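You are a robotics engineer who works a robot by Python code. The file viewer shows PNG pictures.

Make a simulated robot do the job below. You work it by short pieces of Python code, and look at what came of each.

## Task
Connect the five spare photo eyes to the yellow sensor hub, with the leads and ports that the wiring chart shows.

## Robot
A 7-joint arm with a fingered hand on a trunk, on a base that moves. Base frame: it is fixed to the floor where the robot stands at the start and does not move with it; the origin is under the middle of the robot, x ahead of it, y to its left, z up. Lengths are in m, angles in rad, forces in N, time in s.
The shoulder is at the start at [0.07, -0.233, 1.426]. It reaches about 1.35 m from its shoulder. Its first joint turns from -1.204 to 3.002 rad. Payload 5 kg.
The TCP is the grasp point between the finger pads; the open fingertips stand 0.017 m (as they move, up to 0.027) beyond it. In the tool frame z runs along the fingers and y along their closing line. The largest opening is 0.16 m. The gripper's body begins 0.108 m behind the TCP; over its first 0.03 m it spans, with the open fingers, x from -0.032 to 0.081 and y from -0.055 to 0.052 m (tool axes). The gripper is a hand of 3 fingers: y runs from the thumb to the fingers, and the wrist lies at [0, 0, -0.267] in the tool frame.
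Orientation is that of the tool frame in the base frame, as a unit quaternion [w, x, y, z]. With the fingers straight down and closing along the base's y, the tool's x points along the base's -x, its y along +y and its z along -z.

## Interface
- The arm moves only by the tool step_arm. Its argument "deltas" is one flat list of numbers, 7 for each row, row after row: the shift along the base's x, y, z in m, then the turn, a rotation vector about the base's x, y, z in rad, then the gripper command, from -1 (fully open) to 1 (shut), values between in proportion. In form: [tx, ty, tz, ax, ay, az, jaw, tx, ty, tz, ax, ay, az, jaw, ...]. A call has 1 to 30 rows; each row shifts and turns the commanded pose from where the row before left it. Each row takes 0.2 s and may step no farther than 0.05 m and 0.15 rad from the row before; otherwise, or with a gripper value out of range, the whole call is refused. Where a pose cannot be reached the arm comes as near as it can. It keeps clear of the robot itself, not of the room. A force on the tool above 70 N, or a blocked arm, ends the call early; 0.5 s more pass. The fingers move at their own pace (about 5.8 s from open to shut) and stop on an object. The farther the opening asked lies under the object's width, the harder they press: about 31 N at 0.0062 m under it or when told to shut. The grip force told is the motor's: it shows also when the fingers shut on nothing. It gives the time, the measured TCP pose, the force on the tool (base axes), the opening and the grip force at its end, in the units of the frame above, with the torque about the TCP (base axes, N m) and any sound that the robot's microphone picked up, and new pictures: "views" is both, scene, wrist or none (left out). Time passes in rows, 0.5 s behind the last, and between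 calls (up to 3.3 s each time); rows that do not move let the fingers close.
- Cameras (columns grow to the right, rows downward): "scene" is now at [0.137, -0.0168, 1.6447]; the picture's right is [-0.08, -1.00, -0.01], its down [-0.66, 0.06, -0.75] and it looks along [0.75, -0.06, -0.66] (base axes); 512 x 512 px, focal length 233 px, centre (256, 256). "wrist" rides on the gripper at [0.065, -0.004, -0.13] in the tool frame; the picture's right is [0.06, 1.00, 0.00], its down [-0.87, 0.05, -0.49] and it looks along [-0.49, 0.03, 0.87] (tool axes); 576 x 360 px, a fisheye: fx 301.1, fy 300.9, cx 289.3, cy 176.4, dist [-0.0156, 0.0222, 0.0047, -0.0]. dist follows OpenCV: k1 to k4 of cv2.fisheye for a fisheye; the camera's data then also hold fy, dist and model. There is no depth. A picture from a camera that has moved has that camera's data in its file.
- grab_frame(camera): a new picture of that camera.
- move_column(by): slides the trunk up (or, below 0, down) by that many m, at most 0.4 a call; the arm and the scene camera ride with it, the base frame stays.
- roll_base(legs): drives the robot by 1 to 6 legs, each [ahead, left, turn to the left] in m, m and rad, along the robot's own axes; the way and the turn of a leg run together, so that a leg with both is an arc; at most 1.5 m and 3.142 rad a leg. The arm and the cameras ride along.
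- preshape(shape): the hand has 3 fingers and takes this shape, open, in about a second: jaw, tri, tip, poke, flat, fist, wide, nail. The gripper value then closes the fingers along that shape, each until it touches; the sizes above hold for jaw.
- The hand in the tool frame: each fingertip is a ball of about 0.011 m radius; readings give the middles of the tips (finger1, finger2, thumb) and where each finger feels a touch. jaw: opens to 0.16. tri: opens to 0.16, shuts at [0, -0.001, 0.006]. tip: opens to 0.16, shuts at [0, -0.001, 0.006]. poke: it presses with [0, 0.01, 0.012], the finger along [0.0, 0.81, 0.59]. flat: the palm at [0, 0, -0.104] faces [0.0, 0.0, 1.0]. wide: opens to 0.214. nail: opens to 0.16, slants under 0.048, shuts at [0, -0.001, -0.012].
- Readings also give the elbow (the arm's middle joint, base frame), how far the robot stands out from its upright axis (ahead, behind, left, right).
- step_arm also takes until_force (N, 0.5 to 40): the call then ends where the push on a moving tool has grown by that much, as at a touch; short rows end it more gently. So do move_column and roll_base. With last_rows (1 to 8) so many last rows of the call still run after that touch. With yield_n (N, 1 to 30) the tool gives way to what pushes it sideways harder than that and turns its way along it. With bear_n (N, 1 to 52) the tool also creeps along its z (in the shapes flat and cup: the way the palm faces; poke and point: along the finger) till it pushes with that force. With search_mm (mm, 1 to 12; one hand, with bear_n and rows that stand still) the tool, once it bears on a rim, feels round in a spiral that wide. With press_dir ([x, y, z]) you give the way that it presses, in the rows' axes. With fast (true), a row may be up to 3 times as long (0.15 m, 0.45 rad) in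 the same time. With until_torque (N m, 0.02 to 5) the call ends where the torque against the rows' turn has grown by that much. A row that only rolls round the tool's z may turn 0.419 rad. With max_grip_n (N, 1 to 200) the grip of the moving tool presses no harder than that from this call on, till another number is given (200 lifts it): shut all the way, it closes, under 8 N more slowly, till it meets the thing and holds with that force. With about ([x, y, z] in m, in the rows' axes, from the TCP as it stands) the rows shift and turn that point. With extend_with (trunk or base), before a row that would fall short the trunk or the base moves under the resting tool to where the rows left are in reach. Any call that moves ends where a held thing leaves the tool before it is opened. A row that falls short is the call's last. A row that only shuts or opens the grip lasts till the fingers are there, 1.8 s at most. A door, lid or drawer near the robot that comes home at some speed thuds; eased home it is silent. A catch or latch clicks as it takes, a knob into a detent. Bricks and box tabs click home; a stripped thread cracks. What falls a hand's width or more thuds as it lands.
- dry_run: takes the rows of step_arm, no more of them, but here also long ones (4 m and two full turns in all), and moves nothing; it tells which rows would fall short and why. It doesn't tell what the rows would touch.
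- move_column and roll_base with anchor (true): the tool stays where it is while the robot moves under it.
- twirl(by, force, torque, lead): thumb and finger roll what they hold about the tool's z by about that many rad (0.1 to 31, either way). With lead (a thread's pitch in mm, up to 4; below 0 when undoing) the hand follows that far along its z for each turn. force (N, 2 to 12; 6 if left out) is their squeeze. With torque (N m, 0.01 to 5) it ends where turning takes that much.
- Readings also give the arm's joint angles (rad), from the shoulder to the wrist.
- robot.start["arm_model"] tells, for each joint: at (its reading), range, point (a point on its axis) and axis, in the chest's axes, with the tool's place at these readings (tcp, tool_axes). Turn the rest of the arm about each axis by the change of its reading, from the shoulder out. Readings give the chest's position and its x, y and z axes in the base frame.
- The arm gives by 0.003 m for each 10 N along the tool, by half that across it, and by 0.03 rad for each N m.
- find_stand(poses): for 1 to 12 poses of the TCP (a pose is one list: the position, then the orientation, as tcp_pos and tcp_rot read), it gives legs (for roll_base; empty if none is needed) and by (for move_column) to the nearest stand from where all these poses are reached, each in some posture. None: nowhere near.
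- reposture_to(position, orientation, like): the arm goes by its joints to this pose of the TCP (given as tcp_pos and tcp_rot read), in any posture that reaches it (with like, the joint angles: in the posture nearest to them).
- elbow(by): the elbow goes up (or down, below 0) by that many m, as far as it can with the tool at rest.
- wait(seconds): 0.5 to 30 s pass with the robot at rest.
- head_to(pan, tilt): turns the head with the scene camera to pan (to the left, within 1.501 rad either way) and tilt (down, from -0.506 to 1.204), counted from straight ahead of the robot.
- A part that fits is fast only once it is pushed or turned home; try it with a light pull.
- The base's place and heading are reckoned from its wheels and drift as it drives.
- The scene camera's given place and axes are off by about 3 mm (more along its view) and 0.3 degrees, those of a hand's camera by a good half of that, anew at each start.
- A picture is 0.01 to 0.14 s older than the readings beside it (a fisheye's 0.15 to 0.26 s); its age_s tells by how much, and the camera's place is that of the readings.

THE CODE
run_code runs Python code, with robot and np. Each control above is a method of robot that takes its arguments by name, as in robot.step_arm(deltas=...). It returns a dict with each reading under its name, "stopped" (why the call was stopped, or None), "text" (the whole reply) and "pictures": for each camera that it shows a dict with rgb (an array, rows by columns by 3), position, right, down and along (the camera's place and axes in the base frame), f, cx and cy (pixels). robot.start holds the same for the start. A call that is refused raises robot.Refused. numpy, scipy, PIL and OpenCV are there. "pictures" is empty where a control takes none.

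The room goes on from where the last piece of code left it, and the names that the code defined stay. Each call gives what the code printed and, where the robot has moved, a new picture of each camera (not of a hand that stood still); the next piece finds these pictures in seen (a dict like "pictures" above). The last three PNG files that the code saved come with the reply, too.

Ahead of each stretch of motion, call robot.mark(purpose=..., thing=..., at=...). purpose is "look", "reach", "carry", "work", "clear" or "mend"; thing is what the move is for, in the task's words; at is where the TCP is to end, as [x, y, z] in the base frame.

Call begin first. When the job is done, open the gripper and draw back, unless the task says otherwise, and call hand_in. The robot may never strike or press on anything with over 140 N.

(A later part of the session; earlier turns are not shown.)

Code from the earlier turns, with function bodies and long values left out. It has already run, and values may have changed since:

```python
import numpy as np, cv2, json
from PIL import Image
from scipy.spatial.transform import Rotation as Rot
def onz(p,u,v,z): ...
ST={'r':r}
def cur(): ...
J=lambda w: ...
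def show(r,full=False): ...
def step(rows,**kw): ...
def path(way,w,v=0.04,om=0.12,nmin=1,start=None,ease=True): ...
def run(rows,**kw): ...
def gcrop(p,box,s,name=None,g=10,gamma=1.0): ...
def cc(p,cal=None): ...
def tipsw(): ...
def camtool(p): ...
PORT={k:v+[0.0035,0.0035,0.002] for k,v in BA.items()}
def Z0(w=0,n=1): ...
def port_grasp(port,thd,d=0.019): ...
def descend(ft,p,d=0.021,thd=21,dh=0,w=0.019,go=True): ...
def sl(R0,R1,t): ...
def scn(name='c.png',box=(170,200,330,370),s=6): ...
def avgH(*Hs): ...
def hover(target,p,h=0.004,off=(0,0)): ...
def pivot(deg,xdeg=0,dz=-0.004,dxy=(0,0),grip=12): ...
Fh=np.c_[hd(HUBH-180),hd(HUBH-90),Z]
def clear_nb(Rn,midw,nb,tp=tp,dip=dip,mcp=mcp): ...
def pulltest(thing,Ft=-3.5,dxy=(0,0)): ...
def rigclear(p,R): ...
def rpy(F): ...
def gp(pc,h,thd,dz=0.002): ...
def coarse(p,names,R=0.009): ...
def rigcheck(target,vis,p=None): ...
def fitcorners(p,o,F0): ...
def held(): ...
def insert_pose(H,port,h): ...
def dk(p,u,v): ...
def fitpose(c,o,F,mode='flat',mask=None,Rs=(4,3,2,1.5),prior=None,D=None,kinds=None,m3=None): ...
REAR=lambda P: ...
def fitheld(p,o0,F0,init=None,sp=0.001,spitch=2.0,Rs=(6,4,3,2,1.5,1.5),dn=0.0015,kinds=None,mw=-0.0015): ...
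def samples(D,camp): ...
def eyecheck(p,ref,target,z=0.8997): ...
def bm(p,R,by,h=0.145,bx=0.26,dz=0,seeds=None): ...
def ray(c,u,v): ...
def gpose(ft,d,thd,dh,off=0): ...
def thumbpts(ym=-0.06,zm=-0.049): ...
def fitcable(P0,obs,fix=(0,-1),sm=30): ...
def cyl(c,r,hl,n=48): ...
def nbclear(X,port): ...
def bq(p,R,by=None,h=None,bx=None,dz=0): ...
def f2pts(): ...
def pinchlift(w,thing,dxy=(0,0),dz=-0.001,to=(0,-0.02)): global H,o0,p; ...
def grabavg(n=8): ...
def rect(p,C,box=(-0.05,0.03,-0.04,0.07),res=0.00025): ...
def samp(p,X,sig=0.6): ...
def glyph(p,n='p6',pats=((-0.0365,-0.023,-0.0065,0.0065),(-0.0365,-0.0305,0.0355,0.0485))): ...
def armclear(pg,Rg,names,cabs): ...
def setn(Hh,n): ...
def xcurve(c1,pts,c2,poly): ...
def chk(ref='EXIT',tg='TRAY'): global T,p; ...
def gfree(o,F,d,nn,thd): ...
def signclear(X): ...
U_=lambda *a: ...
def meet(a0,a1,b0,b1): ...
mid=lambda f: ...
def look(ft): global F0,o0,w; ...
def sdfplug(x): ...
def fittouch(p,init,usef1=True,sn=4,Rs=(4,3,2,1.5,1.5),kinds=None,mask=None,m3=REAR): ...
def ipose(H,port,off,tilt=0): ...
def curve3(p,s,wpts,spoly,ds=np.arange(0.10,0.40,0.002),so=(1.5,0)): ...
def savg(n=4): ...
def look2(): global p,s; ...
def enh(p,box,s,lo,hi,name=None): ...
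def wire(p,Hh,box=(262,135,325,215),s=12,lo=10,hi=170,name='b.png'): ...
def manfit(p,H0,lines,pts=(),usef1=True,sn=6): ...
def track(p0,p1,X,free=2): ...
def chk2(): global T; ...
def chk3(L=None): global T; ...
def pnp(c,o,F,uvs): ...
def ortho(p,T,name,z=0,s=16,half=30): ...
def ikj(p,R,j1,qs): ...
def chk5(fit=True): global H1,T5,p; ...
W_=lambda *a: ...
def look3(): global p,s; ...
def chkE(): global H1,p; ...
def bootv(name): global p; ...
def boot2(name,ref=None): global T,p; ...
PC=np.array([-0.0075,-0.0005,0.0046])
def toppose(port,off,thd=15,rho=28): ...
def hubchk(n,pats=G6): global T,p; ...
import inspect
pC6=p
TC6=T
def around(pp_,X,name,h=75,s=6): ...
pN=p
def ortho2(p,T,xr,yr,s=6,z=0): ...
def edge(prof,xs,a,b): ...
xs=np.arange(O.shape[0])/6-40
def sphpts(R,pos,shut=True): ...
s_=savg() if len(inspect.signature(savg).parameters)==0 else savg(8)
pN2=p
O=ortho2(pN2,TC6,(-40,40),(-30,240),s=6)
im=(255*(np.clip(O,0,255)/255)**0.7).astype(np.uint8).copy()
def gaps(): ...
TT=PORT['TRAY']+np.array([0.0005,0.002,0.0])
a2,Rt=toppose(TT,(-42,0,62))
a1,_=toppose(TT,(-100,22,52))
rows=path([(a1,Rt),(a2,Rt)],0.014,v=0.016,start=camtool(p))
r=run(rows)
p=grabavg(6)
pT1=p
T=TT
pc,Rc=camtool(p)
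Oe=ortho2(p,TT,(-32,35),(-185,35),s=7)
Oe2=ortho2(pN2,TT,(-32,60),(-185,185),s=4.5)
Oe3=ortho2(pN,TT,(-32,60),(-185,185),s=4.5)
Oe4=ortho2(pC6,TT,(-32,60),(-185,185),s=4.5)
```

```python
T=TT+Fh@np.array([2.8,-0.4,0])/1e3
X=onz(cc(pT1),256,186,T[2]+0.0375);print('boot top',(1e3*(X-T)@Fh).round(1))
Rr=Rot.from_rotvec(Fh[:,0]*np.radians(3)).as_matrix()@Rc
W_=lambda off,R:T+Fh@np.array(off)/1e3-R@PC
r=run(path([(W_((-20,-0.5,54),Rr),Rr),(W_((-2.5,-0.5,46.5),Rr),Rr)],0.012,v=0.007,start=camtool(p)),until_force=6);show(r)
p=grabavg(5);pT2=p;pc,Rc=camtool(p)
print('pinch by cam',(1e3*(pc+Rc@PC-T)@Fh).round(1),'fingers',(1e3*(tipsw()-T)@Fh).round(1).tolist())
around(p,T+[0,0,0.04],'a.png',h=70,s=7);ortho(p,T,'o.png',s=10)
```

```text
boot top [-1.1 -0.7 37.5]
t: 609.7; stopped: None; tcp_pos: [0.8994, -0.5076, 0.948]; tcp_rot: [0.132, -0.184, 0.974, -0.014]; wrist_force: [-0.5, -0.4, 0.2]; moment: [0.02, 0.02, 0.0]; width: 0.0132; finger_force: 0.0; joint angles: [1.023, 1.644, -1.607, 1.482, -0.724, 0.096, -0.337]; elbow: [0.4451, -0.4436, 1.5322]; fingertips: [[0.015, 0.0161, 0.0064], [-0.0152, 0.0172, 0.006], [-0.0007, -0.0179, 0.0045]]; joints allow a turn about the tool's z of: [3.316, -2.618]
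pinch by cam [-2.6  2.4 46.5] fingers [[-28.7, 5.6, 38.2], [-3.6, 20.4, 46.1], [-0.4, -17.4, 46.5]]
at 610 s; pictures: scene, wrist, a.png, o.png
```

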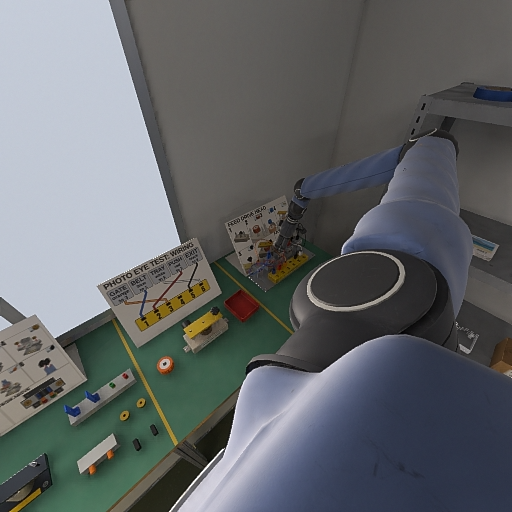

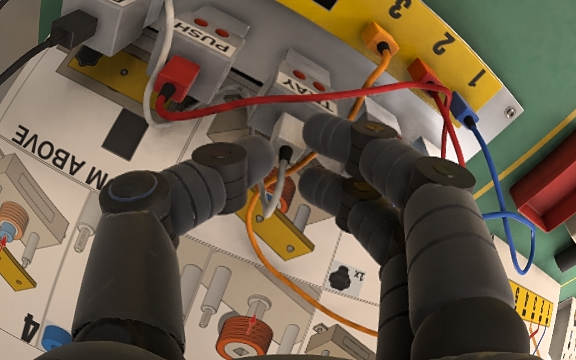

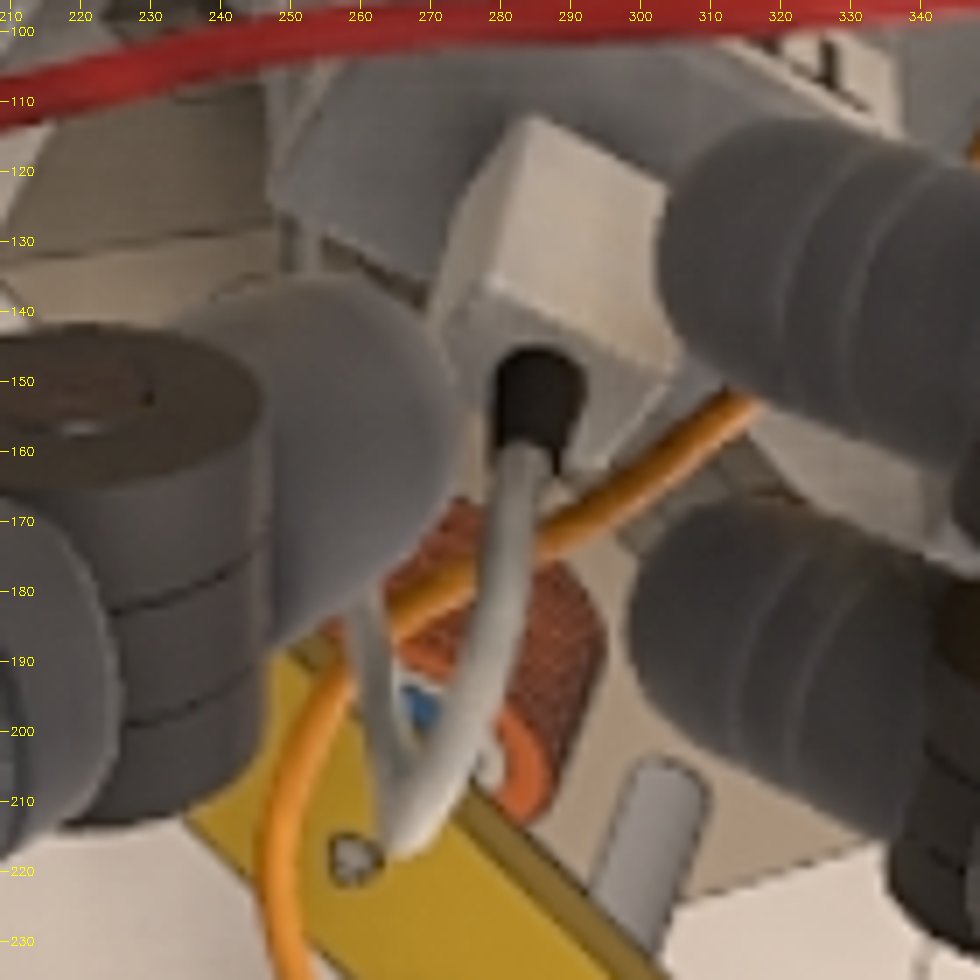

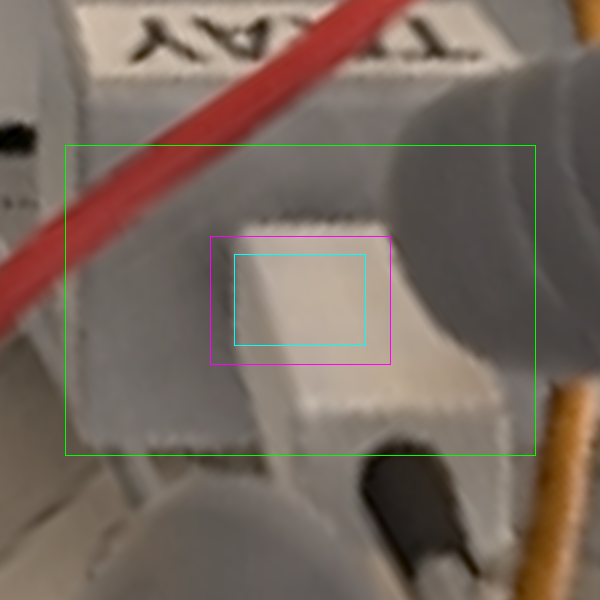

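```python
robot.mark(purpose="work",thing="white lead's plug on TRAY",at=[float(x) for x in W_((-2,1,41),Rc)])
r=step(Z0(0,2),max_grip_n=3);show(r)
d=Fh@np.array([0,-0.05,-1.2])/1e3
r=step(np.array([np.r_[d,0,0,0,J(0)]]*15),until_force=18);show(r)
p=grabavg(3);pc,Rc=camtool(p)
print('pinch by cam',(1e3*(pc+Rc@PC-T)@Fh).round(1),'fingers',(1e3*(tipsw()-T)@Fh).round(1).tolist())
around(p,T+[0,0,0.04],'a.png',h=70,s=7)
```

```text
t: 611.0; stopped: None; tcp_pos: [0.8983, -0.5076, 0.9499]; tcp_rot: [0.132, -0.184, 0.974, -0.014]; wrist_force: [0.4, -0.6, 1.6]; moment: [0.03, -0.04, -0.01]; width: 0.0; finger_force: 3.1; joint angles: [1.023, 1.644, -1.607, 1.482, -0.726, 0.098, -0.337]; elbow: [0.4451, -0.4436, 1.5322]; mean force: [0.05, -0.56, 0.8]; fingertips: [[0.0148, 0.0062, 0.0053], [-0.0152, 0.0051, 0.0069], [0.0, -0.0109, 0.0049]]; touch: [None, None, [-0.0005, -0.0024, 0.0106]]; joints allow a turn about the tool's z of: [3.316, -2.618]
t: 613.9; stopped: stopped in row 12: the force on the tool changed by as much as was asked; the commanded pose now lies on the row's line, as far along as the tool got; tcp_pos: [0.9004, -0.5117, 0.9446]; tcp_rot: [0.135, -0.185, 0.973, -0.014]; wrist_force: [1.6, -1.6, 5.2]; moment: [-0.02, -0.09, -0.04]; width: 0.0; finger_force: 3.1; joint angles: [1.012, 1.641, -1.606, 1.475, -0.709, 0.101, -0.337]; elbow: [0.4476, -0.4446, 1.5315]; fingertips: [[0.0149, 0.0064, 0.0059], [-0.0152, 0.0051, 0.0069], [-0.0004, -0.008, 0.0049]]; touch: [None, [-0.0068, 0.0034, 0.0103], [-0.0013, 0.0001, 0.0083]]; joints allow a turn about the tool's z of: [3.316, -2.618]; stopped in row 12: the force on the tool changed by as much as was asked; the commanded pose now lies on the row's line, as far along as the tool got
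pinch by cam [-1.  -0.7 44.4] fingers [[-22.8, -6.9, 35.9], [3.6, 5.8, 42.8], [-3.5, -12.7, 41.9]]
at 614 s; pictures: scene, wrist, a.png
```

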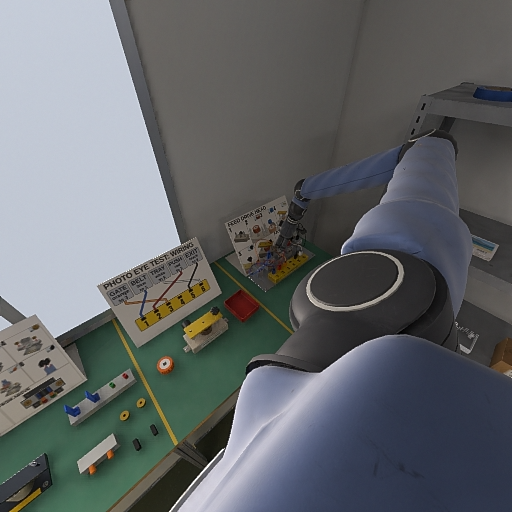

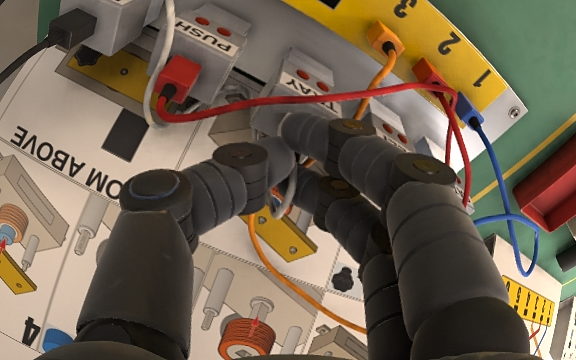

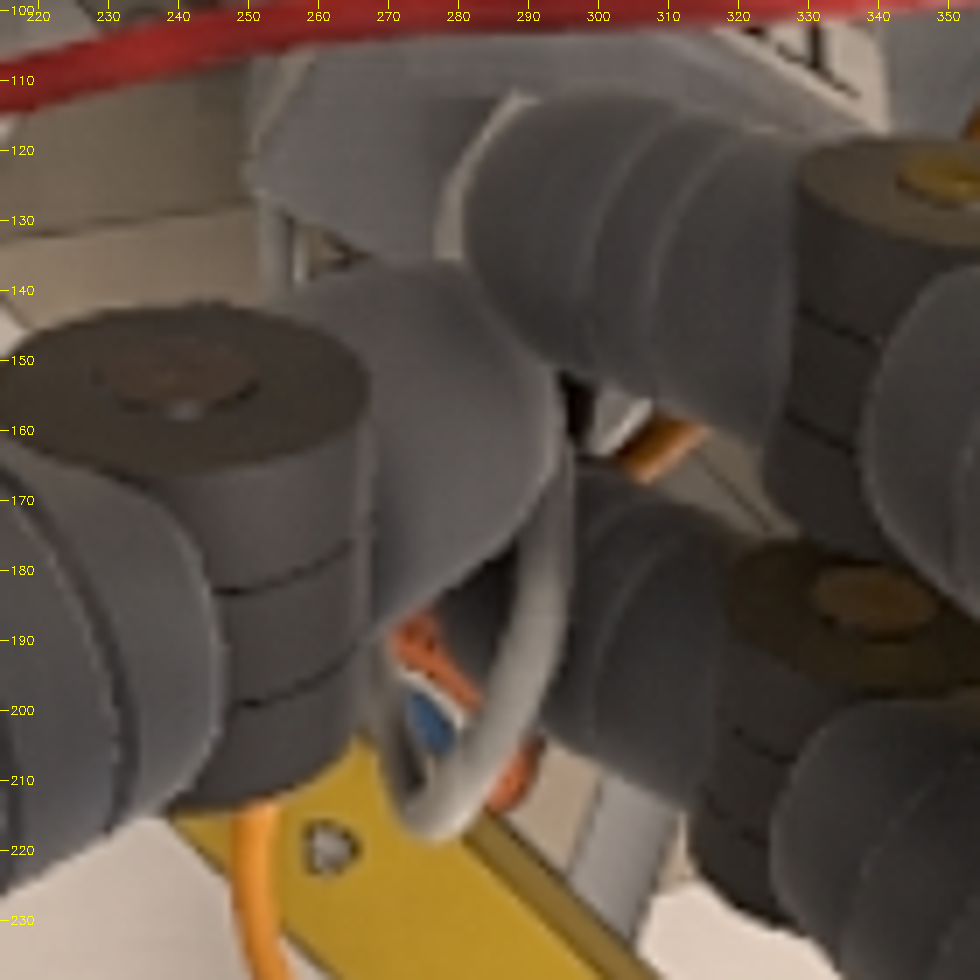

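```python
robot.mark(purpose="clear",thing="white lead's plug on TRAY",at=[0.72,-0.52,1.0])
r=step([[0,0,0.002,0,0,0,J(0.022)],[0,0,0,0,0,0,J(0.022)]]);show(r)
p=grabavg(5);pT3=p;pc,Rc=camtool(p)
print('pinch by cam',(1e3*(pc+Rc@PC-T)@Fh).round(1),'fingers',(1e3*(tipsw()-T)@Fh).round(1).tolist())
A_=np.concatenate([ortho2(pT2,TT,(-32,35),(-110,35),s=9),ortho2(pT3,TT,(-32,35),(-110,35),s=9)])
Image.fromarray((255*(np.clip(A_,0,255)/255)**0.7).astype(np.uint8)).save('o.png')
```

```text
t: 614.7; stopped: None; tcp_pos: [0.8987, -0.5097, 0.9445]; tcp_rot: [0.133, -0.184, 0.974, -0.014]; wrist_force: [0.4, 0.1, 0.0]; moment: [0.01, -0.06, 0.0]; width: 0.0217; finger_force: 0.1; joint angles: [1.011, 1.642, -1.606, 1.478, -0.712, 0.098, -0.337]; elbow: [0.4444, -0.4464, 1.5335]; fingertips: [[0.0159, 0.0204, 0.0058], [-0.0148, 0.0215, 0.0054], [0.0001, -0.0224, 0.005]]; joints allow a turn about the tool's z of: [3.316, -2.618]
pinch by cam [-4.2 -0.6 43.1] fingers [[-32.0, 6.9, 34.7], [-6.5, 21.9, 42.7], [0.7, -23.9, 42.7]]
at 615 s; pictures: scene, wrist, o.png
```

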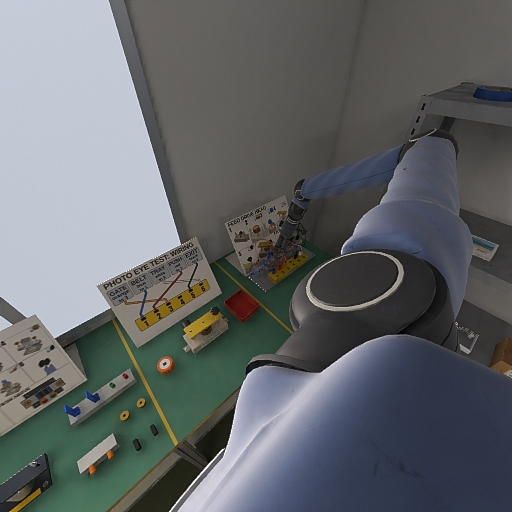

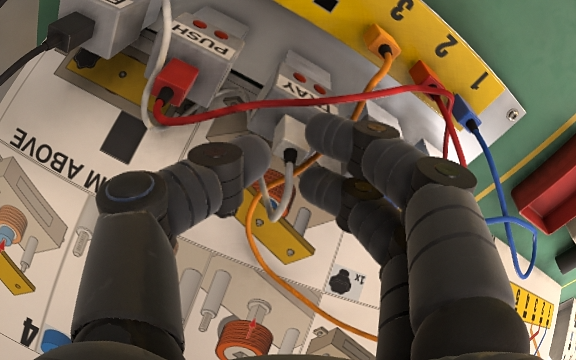

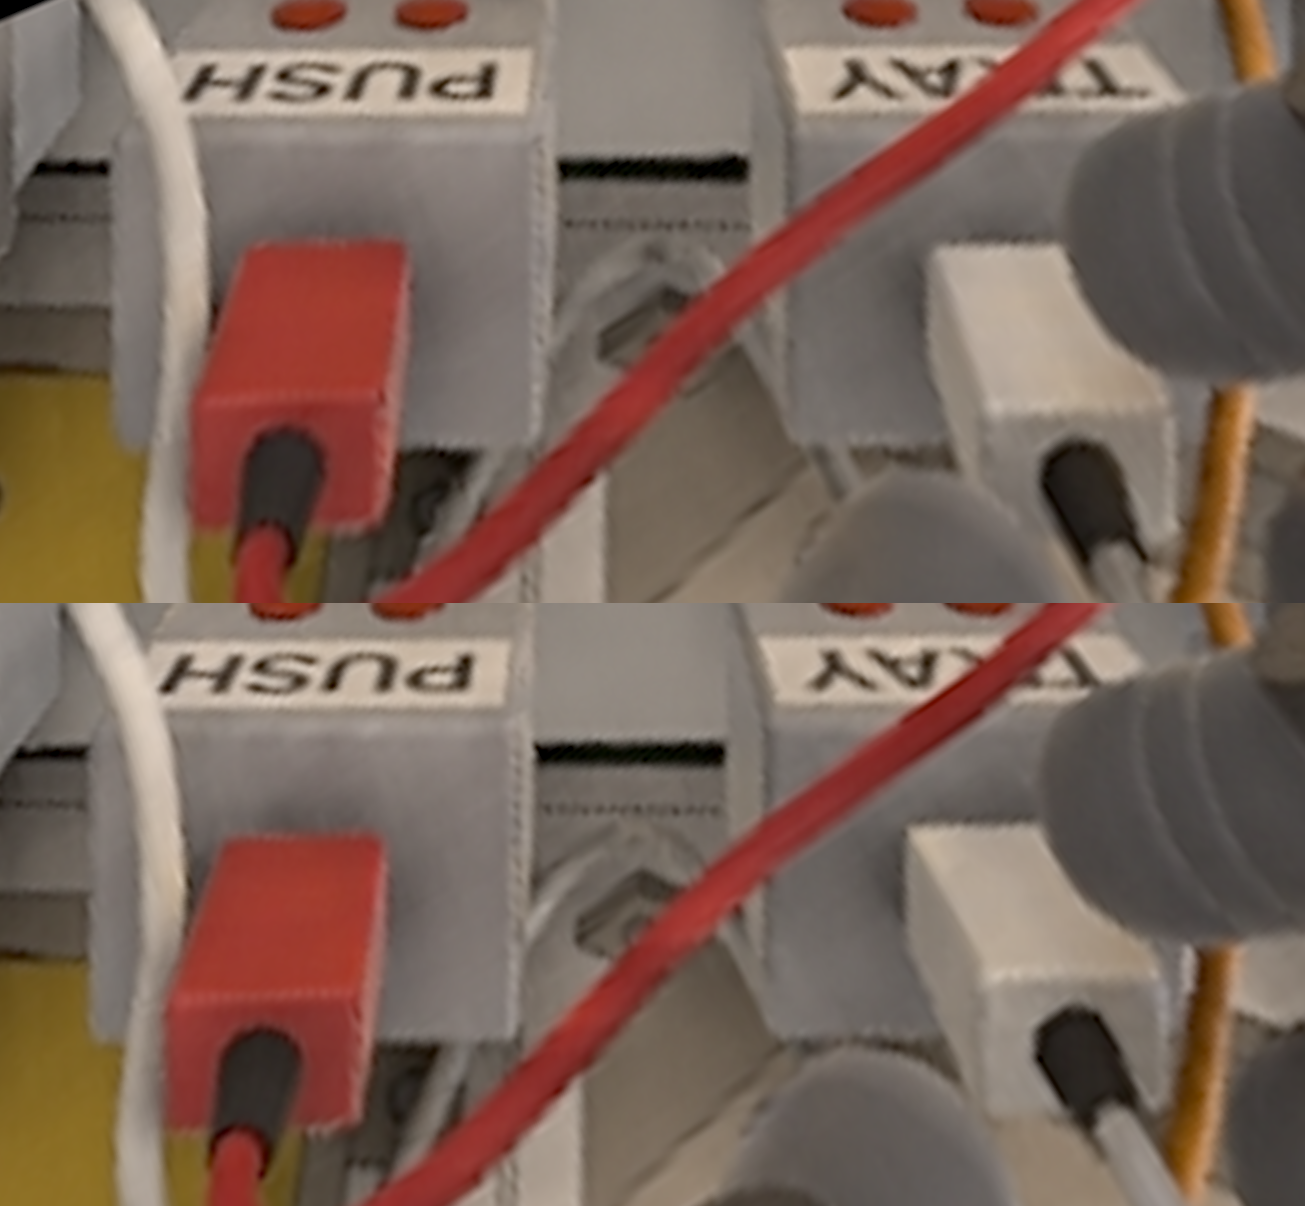

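```python
p0,R0=cur()
a1=p0+Fh@np.array([-25,0,22])/1e3;a2=p0+Fh@np.array([-90,0,55])/1e3;a3=np.array([0.71,-0.495,0.995])
robot.mark(purpose="clear",thing="photo eyes and sensor hub",at=[float(x) for x in a3])
rows=path([(a1,R0),(a2,R0),(a3,R0)],0.16,v=0.016);rows[:3,6]=J(0.022);print(len(rows))
r=run(rows,max_grip_n=200);show(r)
if r['width']<0.15:
    r=robot.wait(seconds=2.5);ST['r']=r;show(r)
p=grabavg(6);pF1=p
Image.fromarray(np.clip(p['rgb'],0,255).astype(np.uint8)).crop((100,100,450,360)).resize((1400,1040),Image.LANCZOS).rotate(180).save('w.png')
O=ortho2(p,TC6,(-40,40),(-30,240),s=6);gaps()
Oe=ortho2(p,TT,(-32,50),(-185,185),s=1620/370)
Image.fromarray((255*(np.clip(np.concatenate([O,Oe[:,:1620]]),0,255)/255)**0.7).astype(np.uint8)).save('o.png')
s_=savg() if len(inspect.signature(savg).parameters)==0 else savg(8)
gcrop(s_,(90,185,340,385),5,'s.png',g=50,gamma=0.7)
```

```text
13
t: 617.9; stopped: None; tcp_pos: [0.7084, -0.493, 0.9962]; tcp_rot: [0.133, -0.183, 0.974, -0.014]; wrist_force: [-0.5, 0.3, -0.2]; moment: [-0.01, 0.02, -0.01]; width: 0.1599; finger_force: 0.0; joint angles: [0.99, 1.969, -1.716, 1.824, -0.588, 0.061, -0.353]; elbow: [0.2911, -0.4388, 1.6301]; fingertips: [[0.0148, 0.0911, 0.0057], [-0.0148, 0.0907, 0.0059], [0.0008, -0.0933, 0.0049]]; joints allow a turn about the tool's z of: [3.491, -2.793]
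p6 edge -3.42 -3.94 digit -14.73 diff 11.32 10.79
p5 edge -4.06 -1.3 digit -14.86 diff 10.81 13.56
p3 edge -3.9 -4.3 digit -15.63 diff 11.73 11.33
p2 edge -4.05 -3.79 digit -15.81 diff 11.75 12.02
p1 edge -4.4 -4.07 digit -16.21 diff 11.82 12.15
Traceback (most recent call last):
  File "code324", line 13, in <module>
    Image.fromarray((255*(np.clip(np.concatenate([O,Oe[:,:1620]]),0,255)/255)**0.7).astype(np.uint8)).save('o.png')
                                  ~~~~~~~~~~~~~~^^^^^^^^^^^^^^^^^
ValueError: all the input array dimensions except for the concatenation axis must match exactly, but along dimension 1, the array at index 0 has size 1620 and the array at index 1 has size 1619
at 618 s; pictures: scene, wrist, w.png
```

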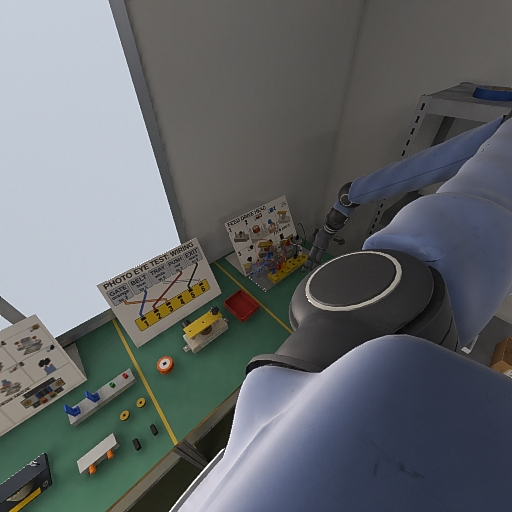

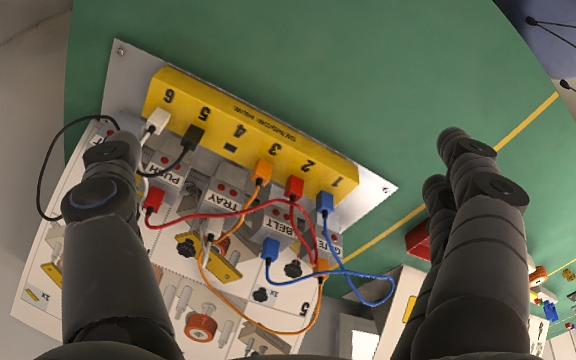

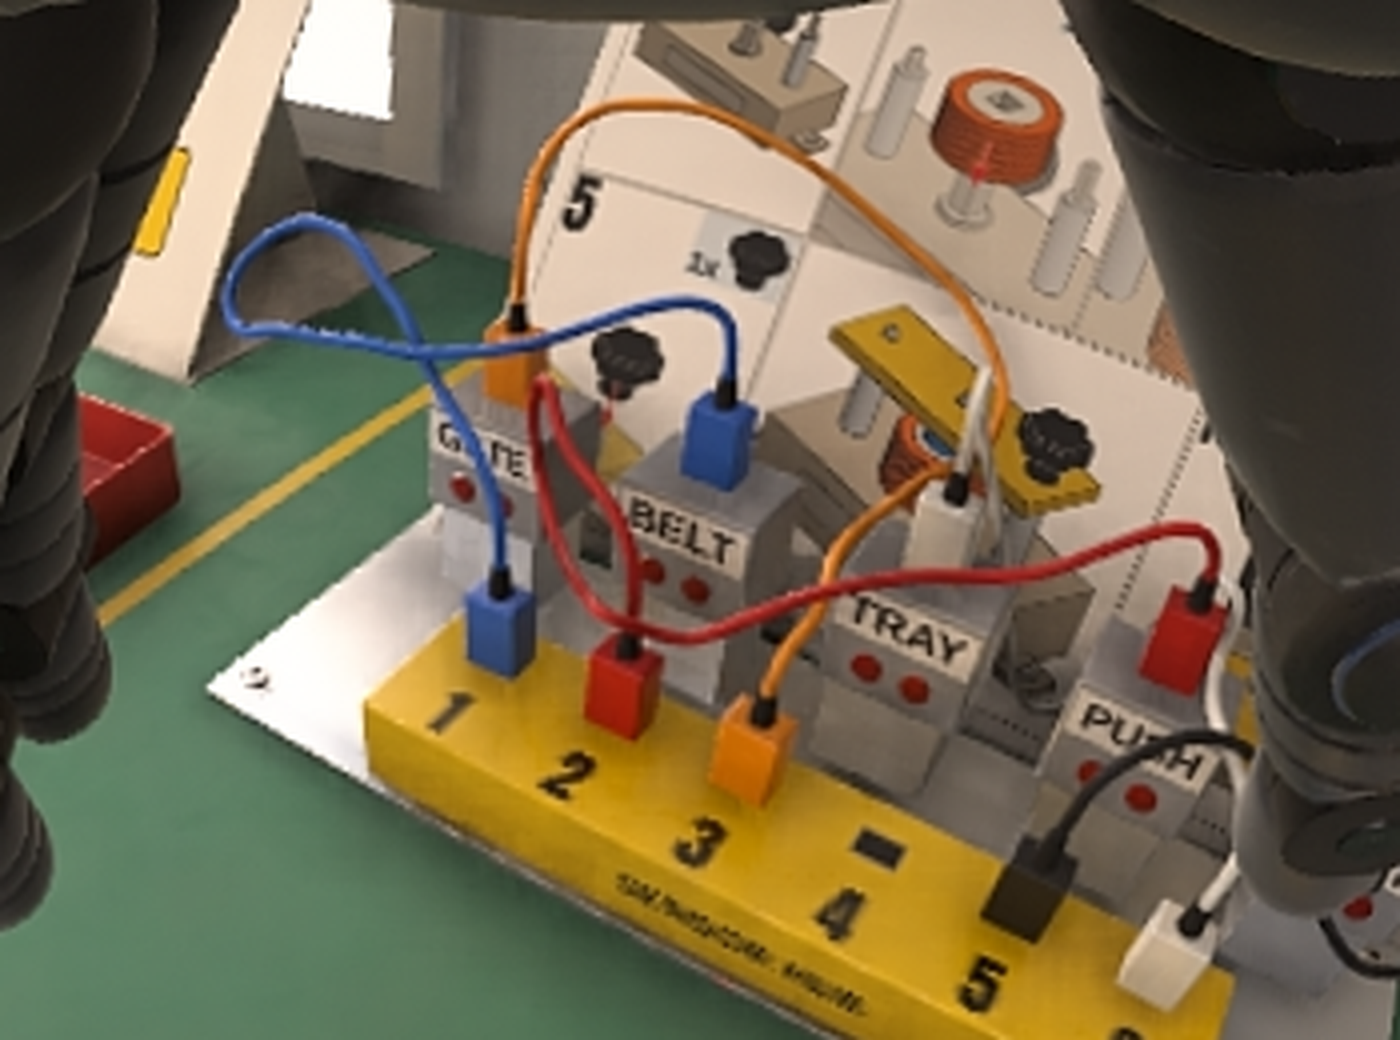

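```python
Image.fromarray((255*(np.clip(np.concatenate([O[:,:1619],Oe[:,:1619]]),0,255)/255)**0.7).astype(np.uint8)).save('o.png')
s_=savg() if len(inspect.signature(savg).parameters)==0 else savg(8)
im=Image.fromarray((255*(np.clip(s_['rgb'],0,255)/255)**0.7).astype(np.uint8))
im.crop((90,225,230,355)).resize((1120,1040),Image.LANCZOS).rotate(-27,Image.BICUBIC).save('c.png')
im.crop((215,190,345,320)).resize((1040,1040),Image.LANCZOS).save('s.png')
```

```text
at 618 s; pictures: o.png, c.png, s.png
```

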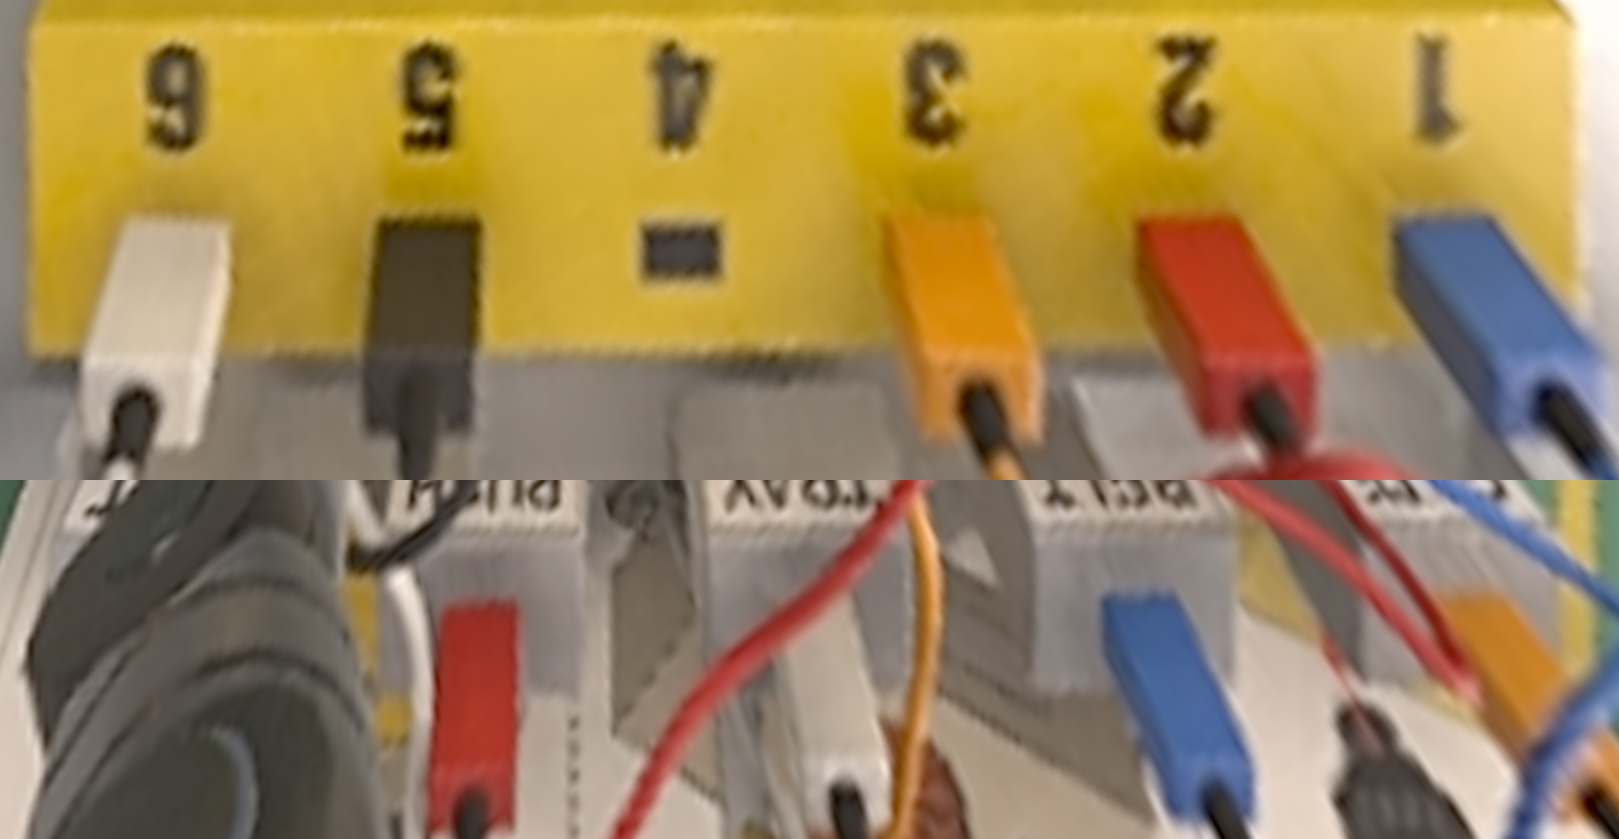

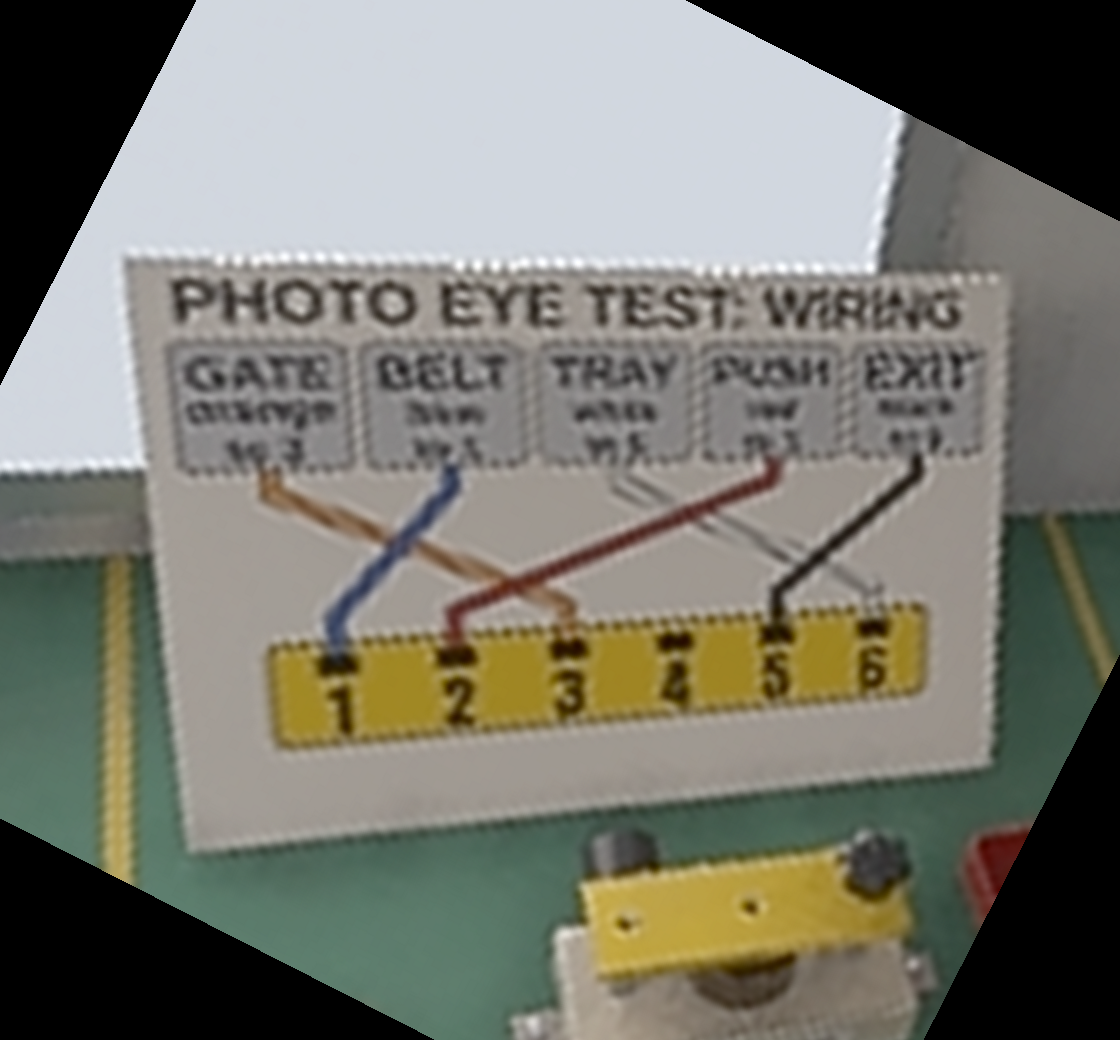

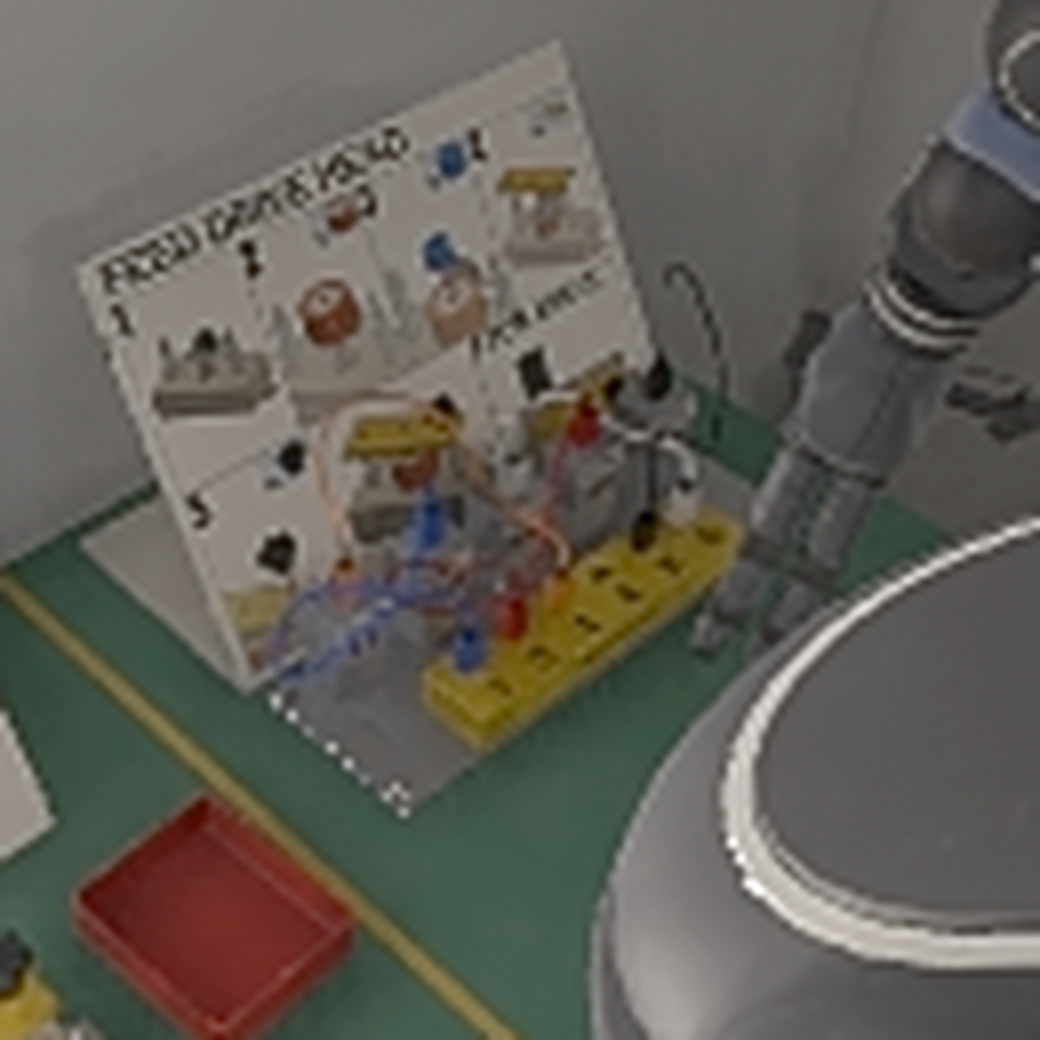

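Request:
hand_in()

```text
Handed in.
```

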